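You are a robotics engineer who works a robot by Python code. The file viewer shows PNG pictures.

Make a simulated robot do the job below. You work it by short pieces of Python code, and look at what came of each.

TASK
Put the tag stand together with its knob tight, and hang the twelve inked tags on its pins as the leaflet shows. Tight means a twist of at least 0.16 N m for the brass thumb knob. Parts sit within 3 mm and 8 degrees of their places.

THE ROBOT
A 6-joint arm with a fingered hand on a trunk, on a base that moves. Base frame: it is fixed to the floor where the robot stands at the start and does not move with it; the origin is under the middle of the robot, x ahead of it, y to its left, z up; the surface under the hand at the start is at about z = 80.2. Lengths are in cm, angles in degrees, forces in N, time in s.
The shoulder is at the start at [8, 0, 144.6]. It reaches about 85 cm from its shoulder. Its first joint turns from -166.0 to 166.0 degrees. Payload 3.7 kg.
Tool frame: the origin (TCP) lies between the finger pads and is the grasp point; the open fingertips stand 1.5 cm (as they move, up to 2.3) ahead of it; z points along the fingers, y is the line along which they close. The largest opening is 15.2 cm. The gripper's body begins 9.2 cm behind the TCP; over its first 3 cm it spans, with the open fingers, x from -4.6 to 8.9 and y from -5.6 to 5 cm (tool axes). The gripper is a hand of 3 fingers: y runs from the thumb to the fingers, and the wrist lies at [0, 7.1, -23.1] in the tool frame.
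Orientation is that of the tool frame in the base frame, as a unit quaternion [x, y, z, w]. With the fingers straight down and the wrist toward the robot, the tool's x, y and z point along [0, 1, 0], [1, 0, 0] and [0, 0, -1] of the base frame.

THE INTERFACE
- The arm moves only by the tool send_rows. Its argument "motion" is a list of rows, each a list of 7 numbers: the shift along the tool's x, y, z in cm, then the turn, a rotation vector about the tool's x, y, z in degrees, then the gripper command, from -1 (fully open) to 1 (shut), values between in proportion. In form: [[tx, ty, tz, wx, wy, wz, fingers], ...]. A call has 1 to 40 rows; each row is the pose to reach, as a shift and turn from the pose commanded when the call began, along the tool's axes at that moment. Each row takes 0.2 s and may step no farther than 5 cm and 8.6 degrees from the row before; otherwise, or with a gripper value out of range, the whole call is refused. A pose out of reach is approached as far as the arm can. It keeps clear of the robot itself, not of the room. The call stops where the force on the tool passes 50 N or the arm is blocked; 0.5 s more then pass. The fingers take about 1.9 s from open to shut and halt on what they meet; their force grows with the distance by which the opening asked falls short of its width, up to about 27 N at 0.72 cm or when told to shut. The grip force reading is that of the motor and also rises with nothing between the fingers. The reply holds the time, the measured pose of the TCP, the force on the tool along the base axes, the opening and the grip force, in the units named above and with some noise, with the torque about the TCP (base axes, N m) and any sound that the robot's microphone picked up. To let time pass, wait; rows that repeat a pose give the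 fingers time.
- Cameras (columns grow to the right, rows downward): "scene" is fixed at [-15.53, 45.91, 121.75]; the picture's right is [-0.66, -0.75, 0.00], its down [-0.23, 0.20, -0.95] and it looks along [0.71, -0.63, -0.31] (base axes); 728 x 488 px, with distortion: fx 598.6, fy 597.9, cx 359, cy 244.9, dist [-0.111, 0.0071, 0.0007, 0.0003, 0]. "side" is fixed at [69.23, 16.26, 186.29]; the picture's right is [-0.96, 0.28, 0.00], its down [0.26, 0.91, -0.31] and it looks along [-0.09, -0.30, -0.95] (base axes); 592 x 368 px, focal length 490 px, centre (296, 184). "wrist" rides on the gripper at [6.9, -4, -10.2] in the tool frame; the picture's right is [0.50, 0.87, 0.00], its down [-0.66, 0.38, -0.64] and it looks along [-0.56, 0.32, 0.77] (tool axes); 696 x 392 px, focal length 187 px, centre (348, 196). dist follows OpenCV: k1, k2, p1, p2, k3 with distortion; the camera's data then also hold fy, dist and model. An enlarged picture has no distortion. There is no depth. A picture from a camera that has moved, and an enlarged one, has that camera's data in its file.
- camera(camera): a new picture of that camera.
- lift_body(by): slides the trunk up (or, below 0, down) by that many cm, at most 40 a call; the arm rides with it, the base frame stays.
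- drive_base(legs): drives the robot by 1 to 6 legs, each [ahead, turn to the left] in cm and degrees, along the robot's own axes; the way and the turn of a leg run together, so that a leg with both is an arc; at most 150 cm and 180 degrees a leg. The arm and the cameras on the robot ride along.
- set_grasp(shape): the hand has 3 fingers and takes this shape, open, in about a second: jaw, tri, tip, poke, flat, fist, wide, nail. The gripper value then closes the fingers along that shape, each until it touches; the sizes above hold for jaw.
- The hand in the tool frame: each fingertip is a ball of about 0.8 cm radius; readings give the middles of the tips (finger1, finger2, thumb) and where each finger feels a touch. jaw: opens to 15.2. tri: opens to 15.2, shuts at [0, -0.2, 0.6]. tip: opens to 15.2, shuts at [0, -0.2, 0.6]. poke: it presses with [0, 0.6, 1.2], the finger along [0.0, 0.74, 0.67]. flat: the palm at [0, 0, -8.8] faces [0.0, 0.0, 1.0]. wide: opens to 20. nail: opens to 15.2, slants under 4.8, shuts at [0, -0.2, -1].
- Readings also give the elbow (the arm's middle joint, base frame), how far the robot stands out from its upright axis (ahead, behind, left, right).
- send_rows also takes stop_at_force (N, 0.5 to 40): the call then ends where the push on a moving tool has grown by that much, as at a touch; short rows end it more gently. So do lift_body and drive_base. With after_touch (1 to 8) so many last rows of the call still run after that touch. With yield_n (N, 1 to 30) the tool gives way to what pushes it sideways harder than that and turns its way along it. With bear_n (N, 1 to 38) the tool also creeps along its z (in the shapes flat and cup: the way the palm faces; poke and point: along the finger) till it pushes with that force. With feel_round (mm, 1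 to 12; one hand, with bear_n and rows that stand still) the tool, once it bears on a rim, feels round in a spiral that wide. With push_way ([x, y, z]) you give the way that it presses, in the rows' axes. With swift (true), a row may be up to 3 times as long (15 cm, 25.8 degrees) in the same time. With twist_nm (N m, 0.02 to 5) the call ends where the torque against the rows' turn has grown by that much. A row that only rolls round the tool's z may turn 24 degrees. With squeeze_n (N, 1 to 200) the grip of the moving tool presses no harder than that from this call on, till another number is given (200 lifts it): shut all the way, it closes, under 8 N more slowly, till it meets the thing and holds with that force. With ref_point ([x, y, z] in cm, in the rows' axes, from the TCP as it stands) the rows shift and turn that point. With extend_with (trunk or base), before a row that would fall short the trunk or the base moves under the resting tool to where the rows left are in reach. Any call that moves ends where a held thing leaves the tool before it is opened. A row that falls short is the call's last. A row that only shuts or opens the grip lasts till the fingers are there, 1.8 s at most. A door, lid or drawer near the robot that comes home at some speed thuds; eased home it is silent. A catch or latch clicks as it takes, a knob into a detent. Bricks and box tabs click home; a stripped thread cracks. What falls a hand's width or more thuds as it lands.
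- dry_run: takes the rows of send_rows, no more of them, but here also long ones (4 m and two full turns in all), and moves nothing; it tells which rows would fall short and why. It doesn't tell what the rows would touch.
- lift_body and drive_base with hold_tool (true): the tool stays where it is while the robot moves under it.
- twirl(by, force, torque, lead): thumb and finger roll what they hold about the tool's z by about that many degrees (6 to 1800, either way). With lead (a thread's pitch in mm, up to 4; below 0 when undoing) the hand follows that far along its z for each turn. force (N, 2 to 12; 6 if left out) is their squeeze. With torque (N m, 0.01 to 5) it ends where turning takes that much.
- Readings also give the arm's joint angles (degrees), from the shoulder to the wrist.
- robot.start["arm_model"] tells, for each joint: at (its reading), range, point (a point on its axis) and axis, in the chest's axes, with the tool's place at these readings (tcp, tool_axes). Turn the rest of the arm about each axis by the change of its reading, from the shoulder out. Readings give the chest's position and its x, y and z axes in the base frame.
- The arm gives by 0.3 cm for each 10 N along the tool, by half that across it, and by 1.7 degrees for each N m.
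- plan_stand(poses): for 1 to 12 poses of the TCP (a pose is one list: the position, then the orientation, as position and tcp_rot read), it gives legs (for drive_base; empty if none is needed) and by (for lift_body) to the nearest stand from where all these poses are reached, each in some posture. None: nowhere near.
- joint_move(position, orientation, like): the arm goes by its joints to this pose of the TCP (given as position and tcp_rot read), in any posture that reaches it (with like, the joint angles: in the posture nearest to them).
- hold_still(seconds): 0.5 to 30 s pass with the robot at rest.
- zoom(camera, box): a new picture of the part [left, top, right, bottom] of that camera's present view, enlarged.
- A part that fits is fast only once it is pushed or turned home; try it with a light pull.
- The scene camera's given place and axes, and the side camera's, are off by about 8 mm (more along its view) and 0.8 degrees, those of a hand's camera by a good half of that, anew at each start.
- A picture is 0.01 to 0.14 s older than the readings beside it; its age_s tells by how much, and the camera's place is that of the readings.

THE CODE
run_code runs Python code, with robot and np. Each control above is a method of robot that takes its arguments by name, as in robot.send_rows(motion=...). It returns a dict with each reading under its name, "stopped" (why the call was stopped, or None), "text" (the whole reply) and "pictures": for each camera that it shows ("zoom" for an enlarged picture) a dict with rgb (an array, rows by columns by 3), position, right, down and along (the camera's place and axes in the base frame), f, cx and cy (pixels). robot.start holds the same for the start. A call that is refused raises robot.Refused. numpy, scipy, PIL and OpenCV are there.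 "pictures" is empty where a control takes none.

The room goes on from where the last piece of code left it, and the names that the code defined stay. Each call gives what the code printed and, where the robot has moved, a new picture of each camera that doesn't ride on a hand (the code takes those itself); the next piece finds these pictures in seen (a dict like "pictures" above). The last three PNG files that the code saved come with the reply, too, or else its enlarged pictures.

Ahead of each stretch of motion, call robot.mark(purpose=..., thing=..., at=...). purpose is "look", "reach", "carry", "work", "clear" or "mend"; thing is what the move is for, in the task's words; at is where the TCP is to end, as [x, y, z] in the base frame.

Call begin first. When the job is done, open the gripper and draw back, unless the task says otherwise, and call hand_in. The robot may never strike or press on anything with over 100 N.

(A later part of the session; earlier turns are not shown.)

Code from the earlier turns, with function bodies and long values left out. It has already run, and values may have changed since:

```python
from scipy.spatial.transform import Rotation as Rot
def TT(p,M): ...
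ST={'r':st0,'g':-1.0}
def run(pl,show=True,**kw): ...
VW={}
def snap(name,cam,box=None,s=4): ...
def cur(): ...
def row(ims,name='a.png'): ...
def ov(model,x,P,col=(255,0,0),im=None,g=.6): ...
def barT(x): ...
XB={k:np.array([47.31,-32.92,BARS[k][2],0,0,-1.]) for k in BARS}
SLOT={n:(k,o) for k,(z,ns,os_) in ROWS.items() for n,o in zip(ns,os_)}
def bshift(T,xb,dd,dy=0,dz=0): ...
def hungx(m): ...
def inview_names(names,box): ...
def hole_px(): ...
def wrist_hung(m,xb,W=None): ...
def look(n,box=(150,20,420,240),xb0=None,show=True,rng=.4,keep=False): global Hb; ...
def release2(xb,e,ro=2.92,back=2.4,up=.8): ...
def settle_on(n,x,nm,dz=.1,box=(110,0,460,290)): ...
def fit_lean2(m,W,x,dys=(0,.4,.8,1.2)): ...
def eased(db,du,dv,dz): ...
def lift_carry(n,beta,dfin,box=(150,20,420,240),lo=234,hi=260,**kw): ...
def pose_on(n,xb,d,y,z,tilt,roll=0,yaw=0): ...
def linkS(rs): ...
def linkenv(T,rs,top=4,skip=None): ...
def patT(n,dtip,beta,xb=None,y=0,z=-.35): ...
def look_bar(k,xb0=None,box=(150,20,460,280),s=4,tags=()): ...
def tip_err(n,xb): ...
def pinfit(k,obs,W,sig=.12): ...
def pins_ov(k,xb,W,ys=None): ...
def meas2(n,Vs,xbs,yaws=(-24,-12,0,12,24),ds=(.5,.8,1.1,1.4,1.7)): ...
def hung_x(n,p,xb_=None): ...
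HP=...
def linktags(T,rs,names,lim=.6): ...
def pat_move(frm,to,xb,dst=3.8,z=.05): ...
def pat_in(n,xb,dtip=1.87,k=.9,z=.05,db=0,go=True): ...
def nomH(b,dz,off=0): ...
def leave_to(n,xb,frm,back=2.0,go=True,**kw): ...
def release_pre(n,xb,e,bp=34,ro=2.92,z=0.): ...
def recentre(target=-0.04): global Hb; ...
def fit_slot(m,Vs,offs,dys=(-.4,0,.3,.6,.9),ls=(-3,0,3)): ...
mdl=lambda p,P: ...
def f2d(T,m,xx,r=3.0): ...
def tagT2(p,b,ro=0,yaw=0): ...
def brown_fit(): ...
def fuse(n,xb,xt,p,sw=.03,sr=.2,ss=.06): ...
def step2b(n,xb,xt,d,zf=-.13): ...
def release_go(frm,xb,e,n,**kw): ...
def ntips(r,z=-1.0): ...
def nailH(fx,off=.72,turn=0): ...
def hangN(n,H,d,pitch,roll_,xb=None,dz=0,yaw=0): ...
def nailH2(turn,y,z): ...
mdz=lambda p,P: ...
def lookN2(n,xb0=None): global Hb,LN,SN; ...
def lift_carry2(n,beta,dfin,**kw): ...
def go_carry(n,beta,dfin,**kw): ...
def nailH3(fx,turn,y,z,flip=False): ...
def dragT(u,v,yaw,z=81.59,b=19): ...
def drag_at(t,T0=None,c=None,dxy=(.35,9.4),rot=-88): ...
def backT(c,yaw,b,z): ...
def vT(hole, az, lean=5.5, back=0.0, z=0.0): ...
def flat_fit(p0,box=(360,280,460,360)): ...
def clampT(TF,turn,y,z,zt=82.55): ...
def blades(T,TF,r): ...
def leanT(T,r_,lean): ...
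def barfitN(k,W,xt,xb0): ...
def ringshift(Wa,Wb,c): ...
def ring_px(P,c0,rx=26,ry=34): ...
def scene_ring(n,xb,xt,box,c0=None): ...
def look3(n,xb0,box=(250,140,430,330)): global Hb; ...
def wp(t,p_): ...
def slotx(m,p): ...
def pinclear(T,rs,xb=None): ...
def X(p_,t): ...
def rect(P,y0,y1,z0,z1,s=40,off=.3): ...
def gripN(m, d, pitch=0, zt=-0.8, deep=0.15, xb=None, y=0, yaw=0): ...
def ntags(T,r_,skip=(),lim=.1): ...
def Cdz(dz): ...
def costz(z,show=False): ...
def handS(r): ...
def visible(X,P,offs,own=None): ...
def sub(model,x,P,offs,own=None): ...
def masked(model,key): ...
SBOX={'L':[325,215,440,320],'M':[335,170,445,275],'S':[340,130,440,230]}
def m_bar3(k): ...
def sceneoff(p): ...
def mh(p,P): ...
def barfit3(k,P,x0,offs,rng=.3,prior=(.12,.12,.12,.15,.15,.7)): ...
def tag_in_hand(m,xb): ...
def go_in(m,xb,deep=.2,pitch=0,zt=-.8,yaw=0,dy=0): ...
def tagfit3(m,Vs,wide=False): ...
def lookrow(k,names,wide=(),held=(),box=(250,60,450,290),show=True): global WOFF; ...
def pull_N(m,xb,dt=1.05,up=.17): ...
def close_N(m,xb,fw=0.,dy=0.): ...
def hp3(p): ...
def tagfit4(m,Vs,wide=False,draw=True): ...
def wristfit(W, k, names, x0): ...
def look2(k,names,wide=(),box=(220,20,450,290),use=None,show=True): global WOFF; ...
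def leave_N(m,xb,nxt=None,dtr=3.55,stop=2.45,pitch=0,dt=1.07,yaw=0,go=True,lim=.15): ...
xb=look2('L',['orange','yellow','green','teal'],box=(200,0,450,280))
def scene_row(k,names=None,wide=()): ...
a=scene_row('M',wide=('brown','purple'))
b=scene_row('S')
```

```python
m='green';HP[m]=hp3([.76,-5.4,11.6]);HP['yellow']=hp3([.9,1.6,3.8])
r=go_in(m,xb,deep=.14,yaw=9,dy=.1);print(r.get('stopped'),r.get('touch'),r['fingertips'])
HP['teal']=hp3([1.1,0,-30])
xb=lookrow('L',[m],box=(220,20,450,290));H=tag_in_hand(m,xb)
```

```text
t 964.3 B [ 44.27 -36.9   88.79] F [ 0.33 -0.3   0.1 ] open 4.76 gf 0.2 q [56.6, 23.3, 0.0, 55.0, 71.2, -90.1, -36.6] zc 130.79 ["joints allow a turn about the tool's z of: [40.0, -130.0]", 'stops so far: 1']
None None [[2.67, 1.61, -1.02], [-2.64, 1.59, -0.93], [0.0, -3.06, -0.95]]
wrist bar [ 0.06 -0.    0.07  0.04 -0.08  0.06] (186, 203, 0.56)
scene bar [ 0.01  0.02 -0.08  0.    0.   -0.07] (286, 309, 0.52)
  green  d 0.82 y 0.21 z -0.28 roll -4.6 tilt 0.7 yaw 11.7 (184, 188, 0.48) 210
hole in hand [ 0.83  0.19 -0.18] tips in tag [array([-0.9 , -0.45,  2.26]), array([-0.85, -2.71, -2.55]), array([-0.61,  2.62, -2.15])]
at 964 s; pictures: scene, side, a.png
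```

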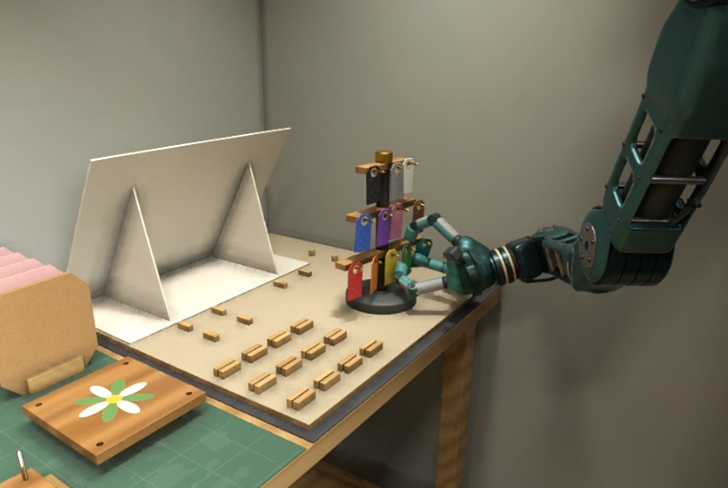

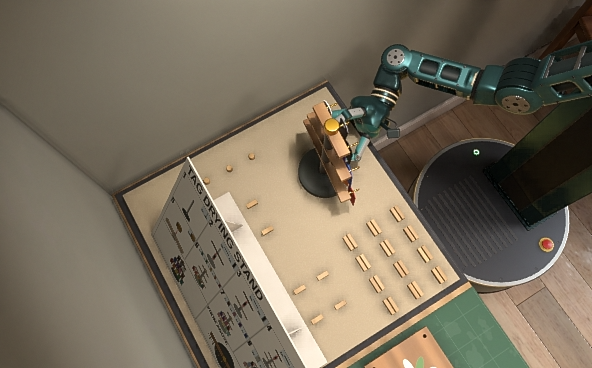

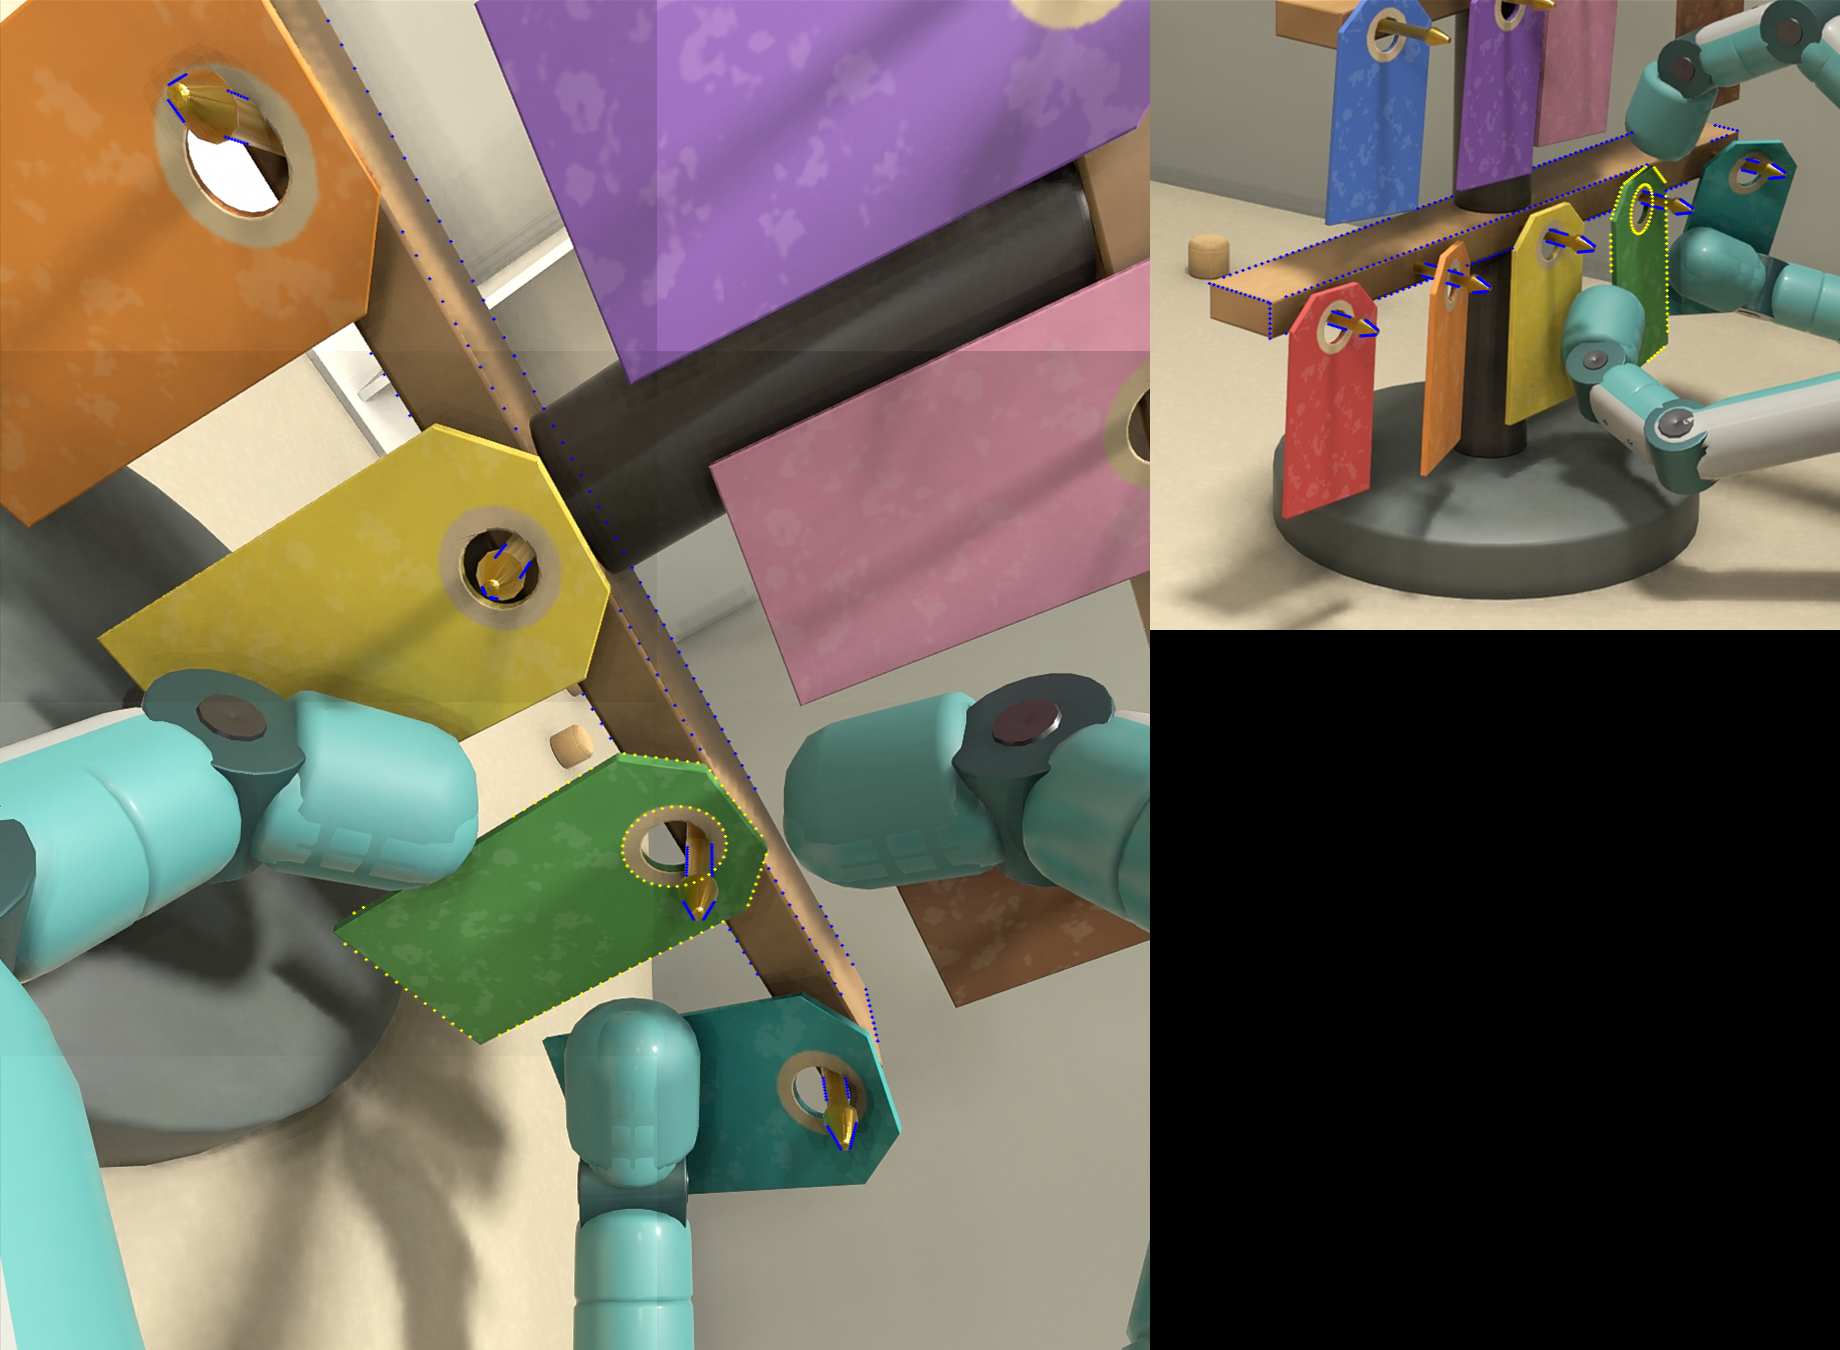

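```python
ok=close_N(m,xb,.0,.03);HP[m]=HP[m]*[1,.7,1,.7,0,.9]-[.12,0,0,0,0,0]
xb=lookrow('L',[m],held=(m,),box=(220,20,450,290));H=tag_in_hand(m,xb)
```

```text
t 965.8 B [ 44.25 -36.9   88.78] F [0.03 0.1  0.2 ] open 3.31 gf 2.9 q [56.6, 23.3, 0.0, 55.0, 71.2, -90.1, -36.5] zc 130.79 ['mean force: [-0.12, -0.26, 0.24]', 'touch: [-, [-1.99, 0.62, -0.24], [-0.28, -2.14, -0.38]]', "joints allow a turn about the tool's z of: [40.0, -130.0]", 'stops so far: 1']
[None, [-1.99, 0.62, -0.24], [-0.28, -2.14, -0.38]] [[1.91, 1.0, -1.06], [-2.2, 1.32, -0.89], [0.04, -2.61, -1.04]]
wrist bar [ 0.07  0.01  0.06  0.06 -0.31  0.1 ] (168, 180, 0.61)
scene bar [ 0.01  0.02 -0.08  0.    0.   -0.12] (271, 297, 0.52)
  green  d 0.70 y 0.20 z -0.28 roll -3.9 tilt 1.9 yaw 12.3 (130, 132, 0.36) 142
hole in hand [ 0.81  0.21 -0.03] tips in tag [array([-1.08, -0.16,  1.3 ]), array([-0.93, -2.26, -2.25]), array([-0.81,  2.25, -1.96])]
at 966 s; pictures: scene, side, a.png
```

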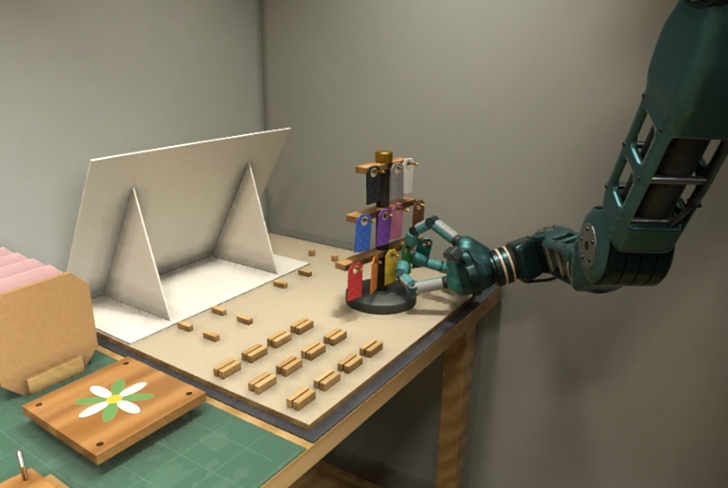

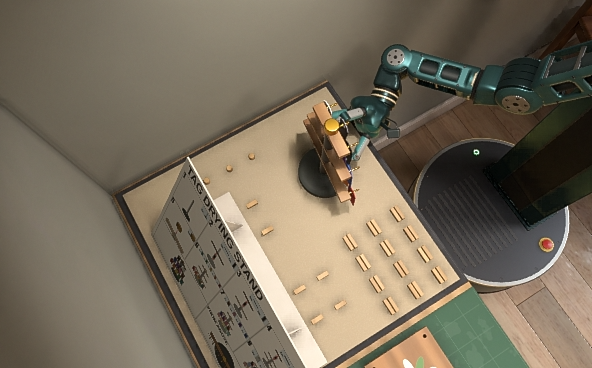

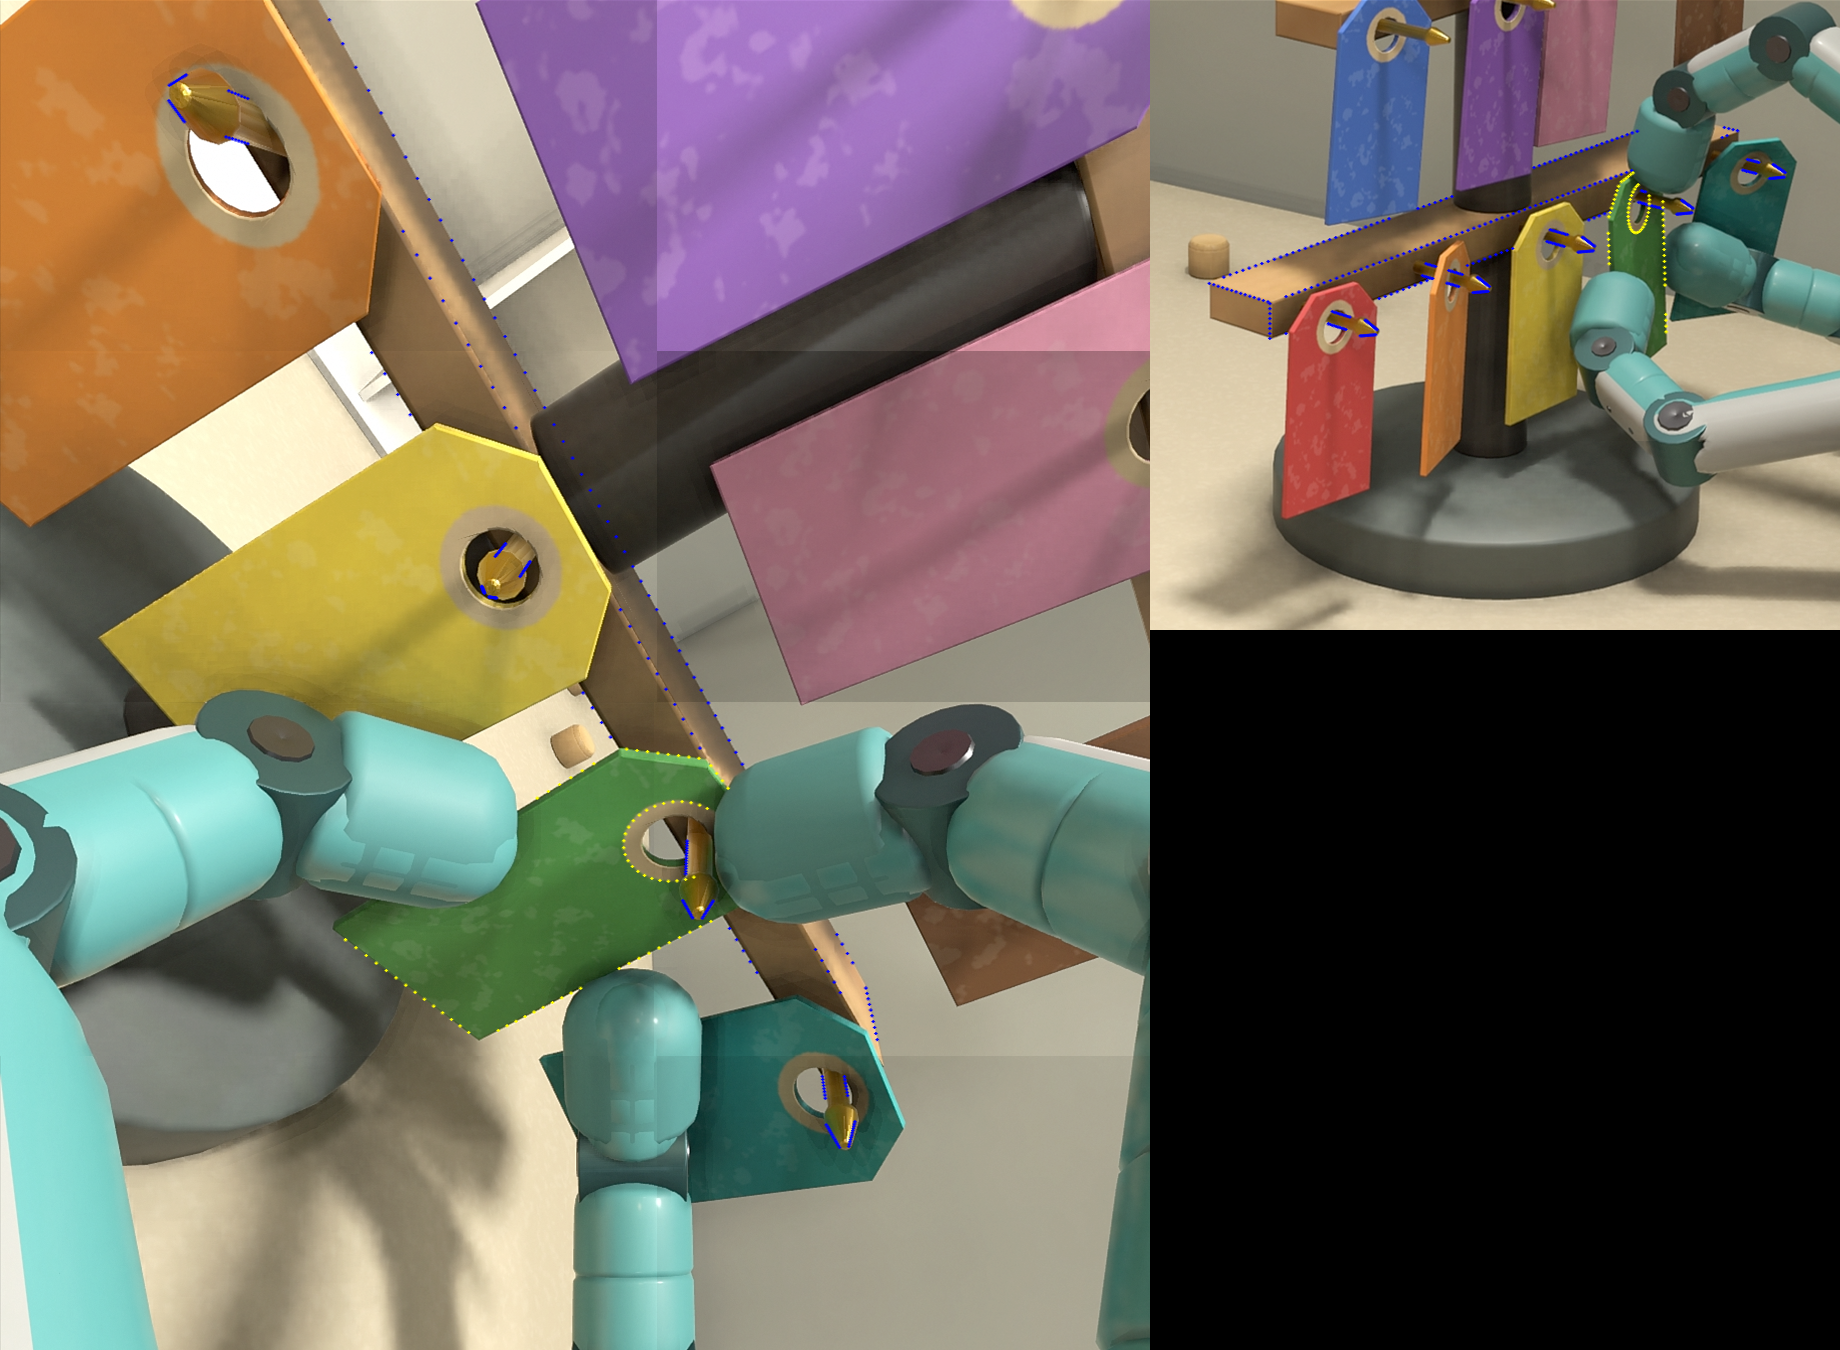

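```python
def pull_N2(m,xb,dt=1.1,up=.17,dyaw=0,droll=0):
    p=HP[m];Tc_=cur();dd=dt-p[0];y=-p[1]*.8;Tb_=barT(xb);c=barT(hung_x(m,p,xb))[:3,3];pl=[]
    for a,b,w in((.05,.7,0),(.3,1,.2),(.62,1,.5),(.9,1,.8),(1,1,1),(1,1,1)):
        R=Tb_[:3,:3]@Rot.from_euler('xz',[droll*w,dyaw*w],degrees=True).as_matrix()@Tb_[:3,:3].T
        pl.append((bshift(TT(c-R@c,R)@Tc_,xb,dd*a,y*b,up*b),ST['g']))
    return pl,p+[dd,y,up,droll,0,dyaw]
pl,pn=pull_N2(m,xb,1.12,dyaw=-11)
# check the sign: where the held tag would end
Tend=pl[-1][0]@H;Hb=np.linalg.inv(barT(xb))@Tend;print(Hb[:3,3],Rot.from_matrix(Hb[:3,:3]).as_rotvec(degrees=True),ntags(pl[-1][0],2.6,skip=(m,),lim=.5))
assert abs(Rot.from_matrix(Hb[:3,:3]).as_rotvec(degrees=True)[2])<4
r=run(pl,stop_at_force=3);print(r.get('touch'));HP[m]=pn
xb=lookrow('L',[m],held=(m,),box=(220,20,450,290));H=tag_in_hand(m,xb)
```

```text
[-2.22 -4.38 -0.61] [-3.89  1.84  1.32] {'yellow': ('th8', 0.28), 'teal': ('f27', 0.41), 'brown': ('f19', -0.07)}
t 967.5 B [ 43.72 -36.95  88.69] F [-0.81 -0.3   0.5 ] open 3.25 gf 2.8 q [54.4, 13.6, 0.0, 70.8, 72.0, -79.4, -26.3] zc 130.79 ['touch: [-, [-1.86, 0.7, -0.17], [-0.24, -2.19, -0.33]]', "joints allow a turn about the tool's z of: [130.0, -120.0]", 'stops so far: 1']
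[None, [-1.86, 0.7, -0.17], [-0.24, -2.19, -0.33]]
wrist bar [-0.05 -0.06  0.06 -0.04 -0.11  0.22] (170, 181, 0.56)
scene bar [ 0.01  0.01 -0.07  0.    0.   -0.11] (237, 252, 0.55)
  green  d 1.12 y 0.16 z -0.17 roll -4.4 tilt 2.2 yaw 0.5 (113, 117, 0.53) 146
hole in hand [ 0.85  0.17 -0.03] tips in tag [array([-1.09, -0.23,  1.28]), array([-0.96, -2.18, -2.21]), array([-0.83,  2.21, -1.96])]
at 967 s; pictures: scene, side, a.png
```

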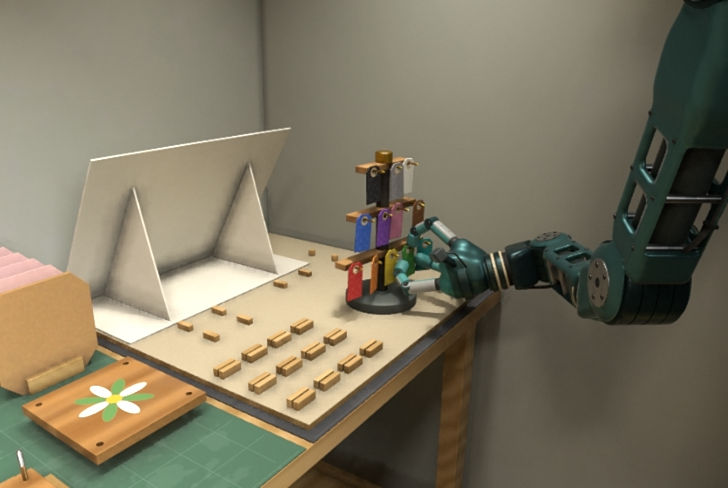

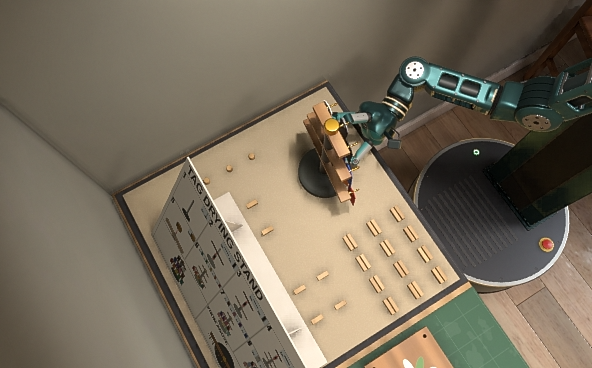

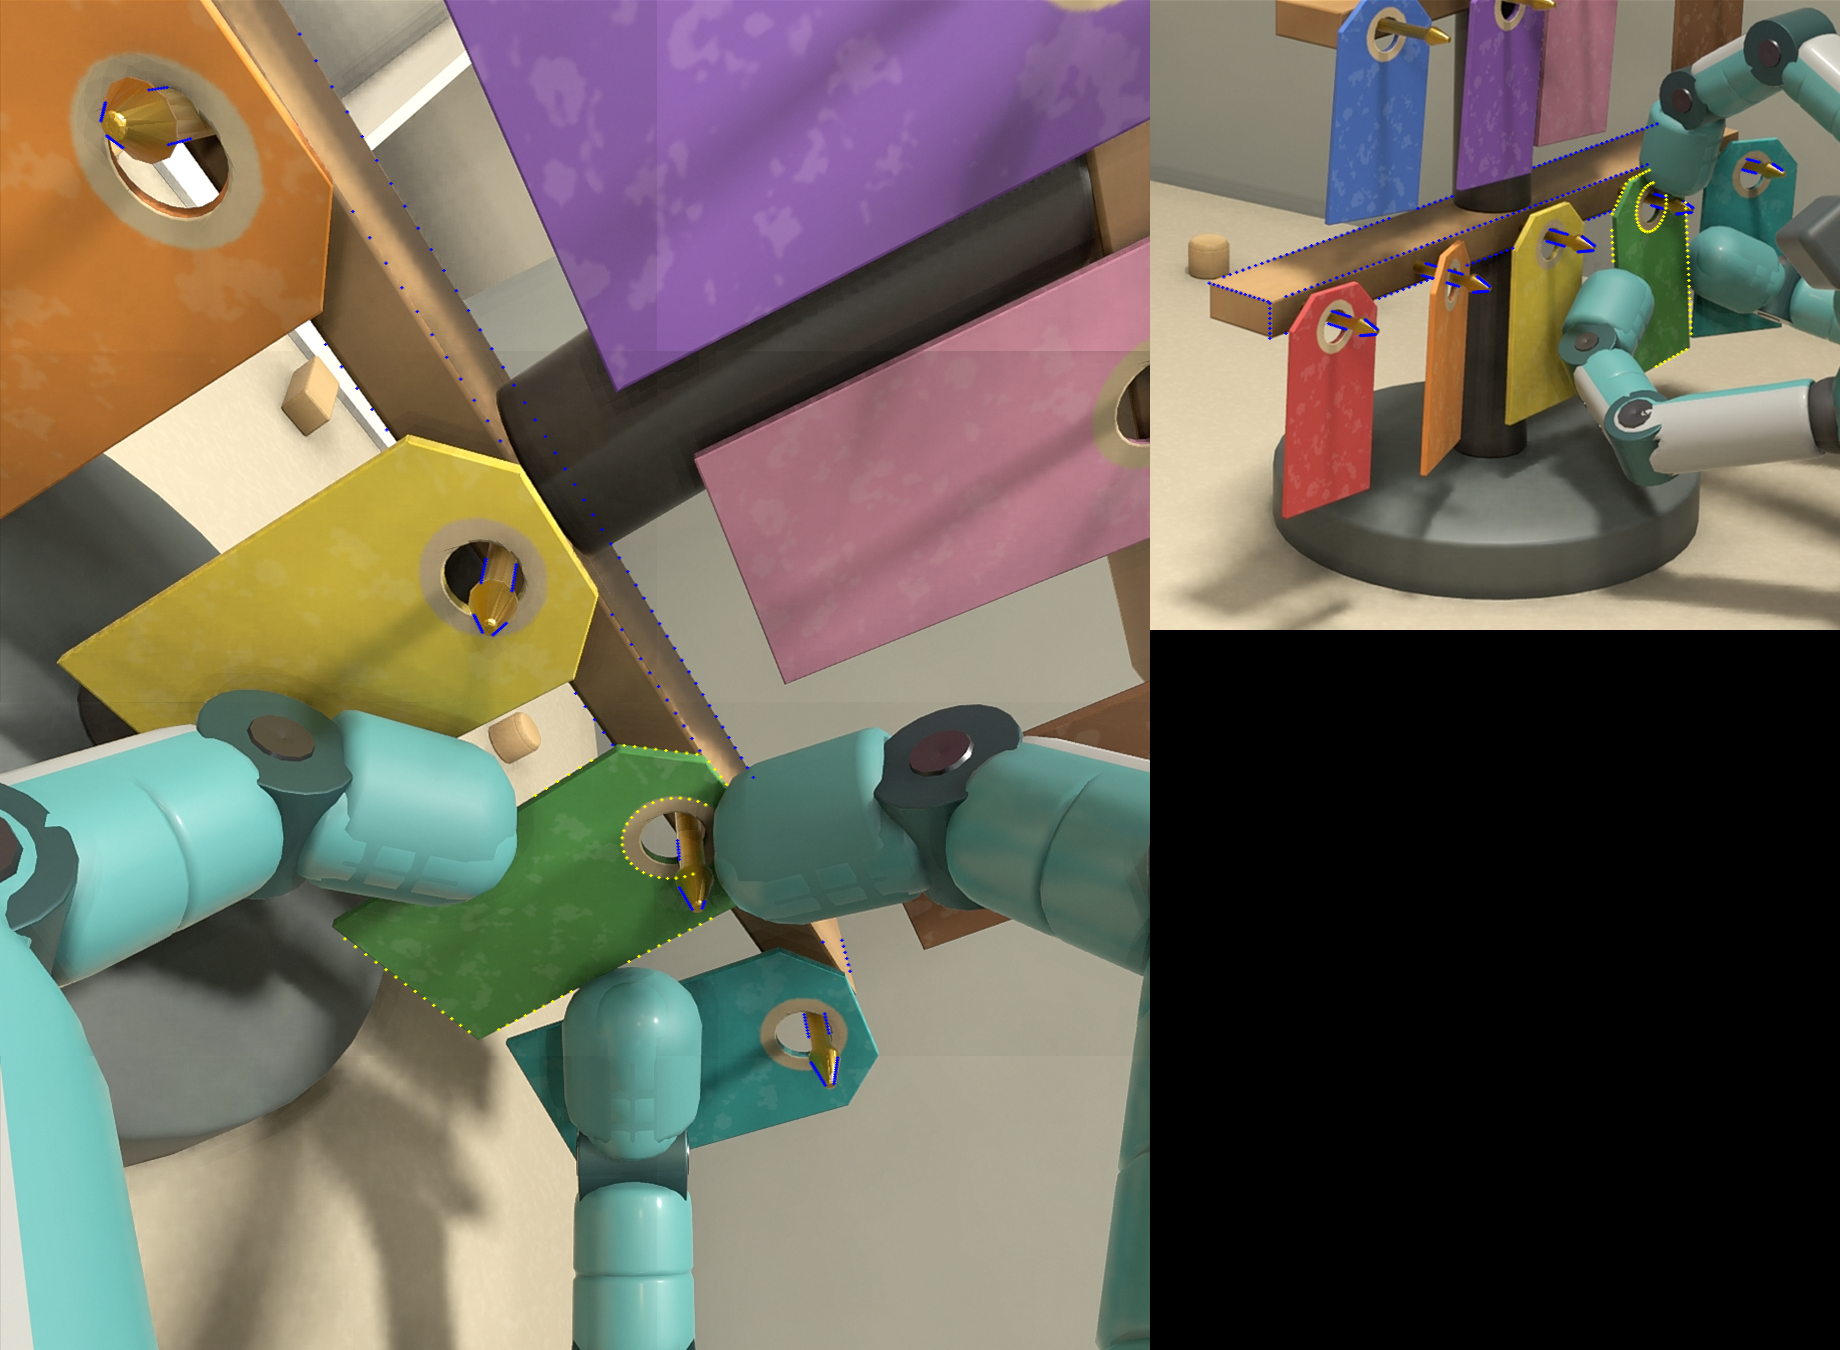

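```python
HP['teal']=hp3([1.2,0,-25]);HP['brown']=hp3([1.4,0,0])
r=leave_N('green',xb,'purple',dt=1.10)
a=scene_row('L',wide=('teal',))
xb=look2('M',['blue','purple','pink','brown'],wide=('brown',),box=(200,0,450,280),use=['blue','purple','pink'])
```

```text
[(1.57, 'pL1'), (1.59, 'pL2'), (1.05, 'pL2'), (1.24, 'pL1'), (1.75, 'pL1'), (1.41, 'pM2'), (1.62, 'pM2'), (1.65, 'pM2'), (1.65, 'pM2')] [1.91, 2.52, 2.56, 2.54, 2.38, 2.11, 1.93, 1.75, 1.75]
rows 9 unreach [] clear [(9.9, 'column', 'arm', 5), (10.4, 'wall', 'wrist', 0), (13.82, 'table', 'wrist', 0)]
  qmin [ 51.   4.  74.  70. -86. -26.] qmax [ 57.  11.  99.  72. -82.  -9.] maxstep [1. 2. 5. 0. 1. 3.]
t 969.6 B [ 42.4  -37.04  88.69] F [-0.92 -1.1   0.4 ] open 4.7 gf 0.1 q [56.0, 12.5, 0.0, 72.3, 71.8, -81.0, -26.5] zc 130.79 ["joints allow a turn about the tool's z of: [140.0, -120.0]", 'stops so far: 1']
t 971.5 B [ 42.3  -29.84  95.97] F [0.55 0.89 0.  ] open 4.7 gf 0.0 q [51.0, 4.0, 0.0, 99.1, 69.9, -86.5, -9.2] zc 130.79 ["joints allow a turn about the tool's z of: [140.0, -140.0]", 'stops so far: 1']
L scene [-0.01  0.   -0.07  0.    0.   -0.18] (205, 223, 0.54)
  red    d 0.96 roll 2.8 yaw 0.4 (104, 104, 0.63) 124
  orange d 1.09 roll 7.7 yaw 24.1 (82, 91, 0.5) 124
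  yellow d 0.89 roll 1.4 yaw 4.2 (49, 49, 0.35) 47
  green  d 0.91 roll 0.4 yaw 5.8 (75, 75, 0.45) 80
  teal   d 1.20 roll 2.9 yaw -17.9 (46, 47, 0.52) 52
scene [ 0.   -0.   -0.04  0.    0.    0.03] (186, 194, 0.46)
  blue   d 0.30 roll 4.7 yaw -5.9 (107, 107, 0.44) 124
  purple d 0.88 roll 5.5 yaw 1.9 (87, 88, 0.43) 104
  pink   d 0.13 roll 5.4 yaw 0.5 (44, 44, 0.34) 58
  brown  d 1.41 roll 2.3 yaw -1.4 (59, 61, 0.39) 78
wrist [-0.02 -0.1   0.19 -0.08 -0.21  0.14] (455, 479, 0.55)
at 972 s; pictures: scene, side, a.png
```

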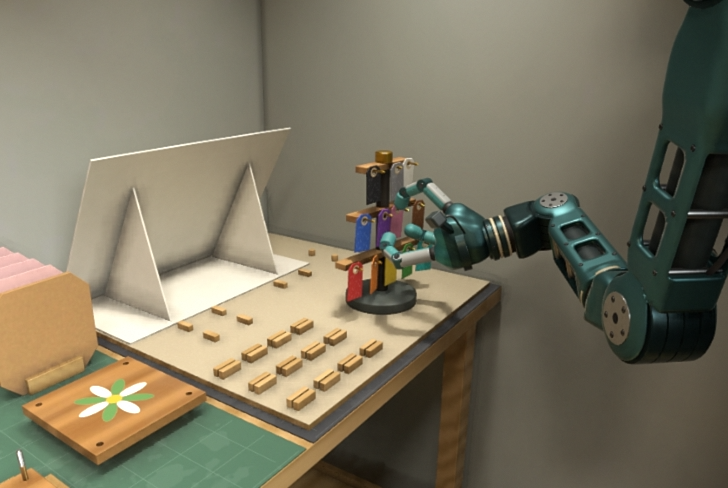

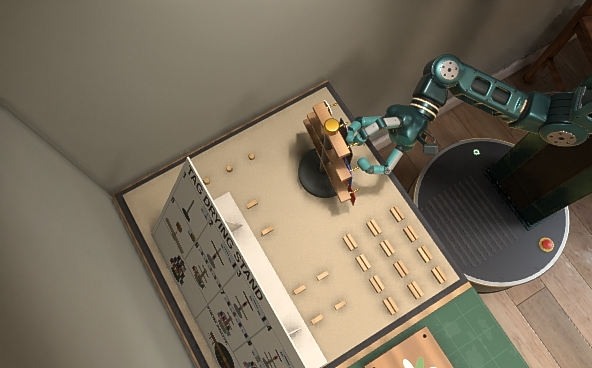

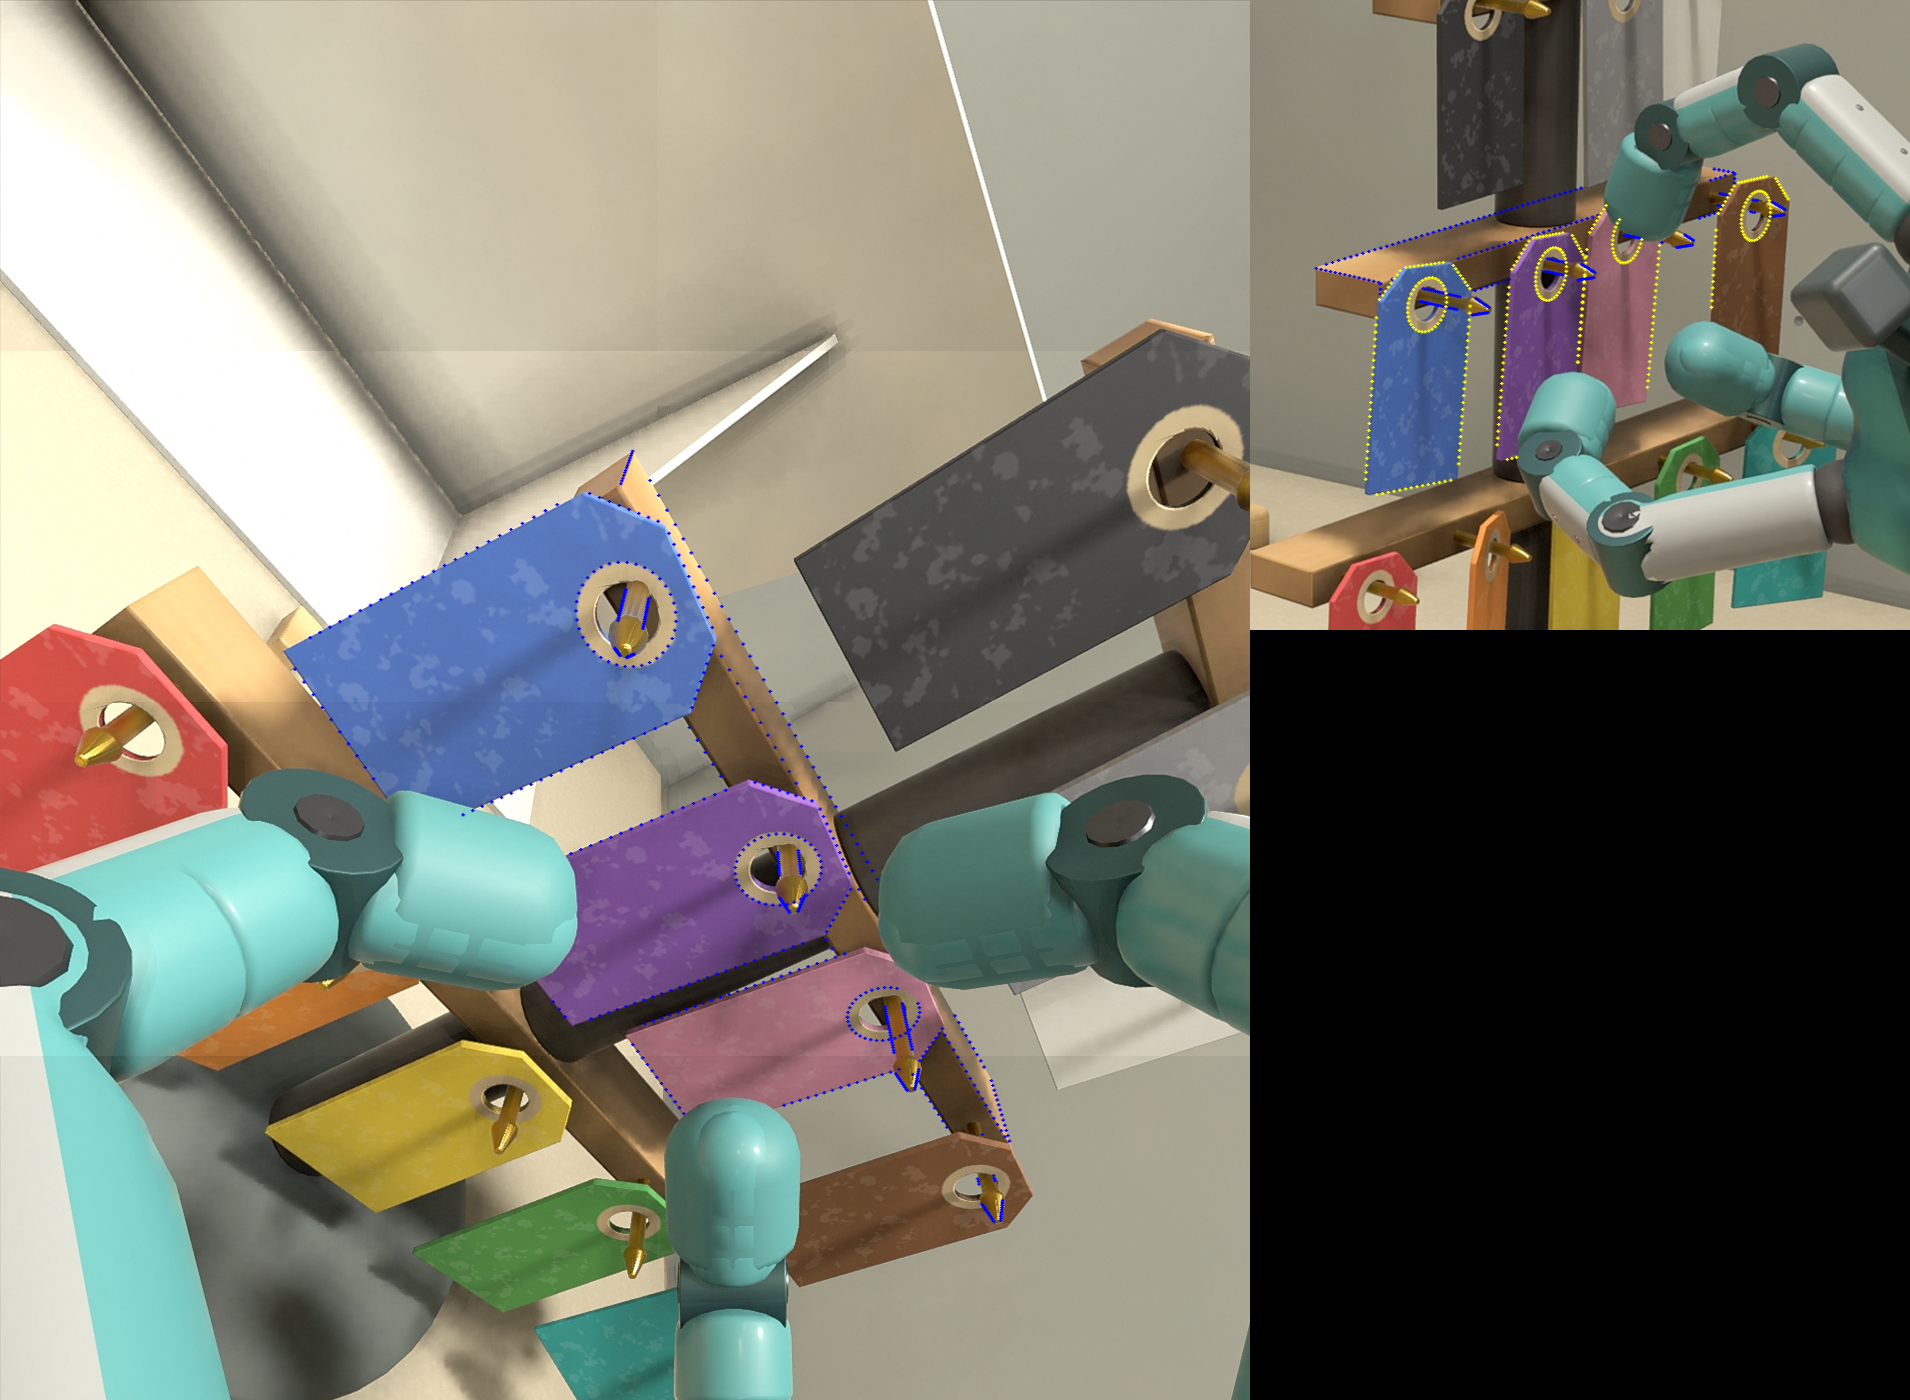

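```python
m='purple';print(ntags(gripN(m,HP[m][0],0,-.8,.15,xb),3.1,lim=.3))
r=go_in(m,xb,deep=.16);print(r.get('stopped'),r.get('touch'),r['fingertips'])
xb=lookrow('M',[m],box=(220,20,450,290));H=tag_in_hand(m,xb)
```

```text
{'blue': ('th9', 0.22), 'purple': ('th9', 0.21), 'grey': ('f18', -0.36)}
t 974.3 B [ 45.05 -30.42  95.73] F [-0.24  0.27  0.  ] open 4.7 gf 0.2 q [47.8, 7.7, 0.0, 94.1, 69.3, -83.3, -8.9] zc 130.79 ["joints allow a turn about the tool's z of: [140.0, -150.0]", 'stops so far: 1']
None None [[2.73, 1.47, -1.01], [-2.63, 1.6, -0.91], [0.01, -3.25, -1.06]]
wrist bar [ 0.03  0.08  0.09 -0.01 -0.17  0.19] (246, 264, 0.54)
scene bar [ 0.01 -0.   -0.04  0.    0.    0.01] (192, 196, 0.55)
  purple d 0.90 y -0.15 z -0.28 roll 5.2 tilt -0.1 yaw 1.8 (164, 171, 0.52) 210
hole in hand [ 0.68  0.61 -0.27] tips in tag [array([-0.72,  0.5 ,  2.18]), array([-0.72, -2.69, -2.13]), array([-0.7 ,  2.8 , -2.76])]
at 974 s; pictures: scene, side, a.png
```

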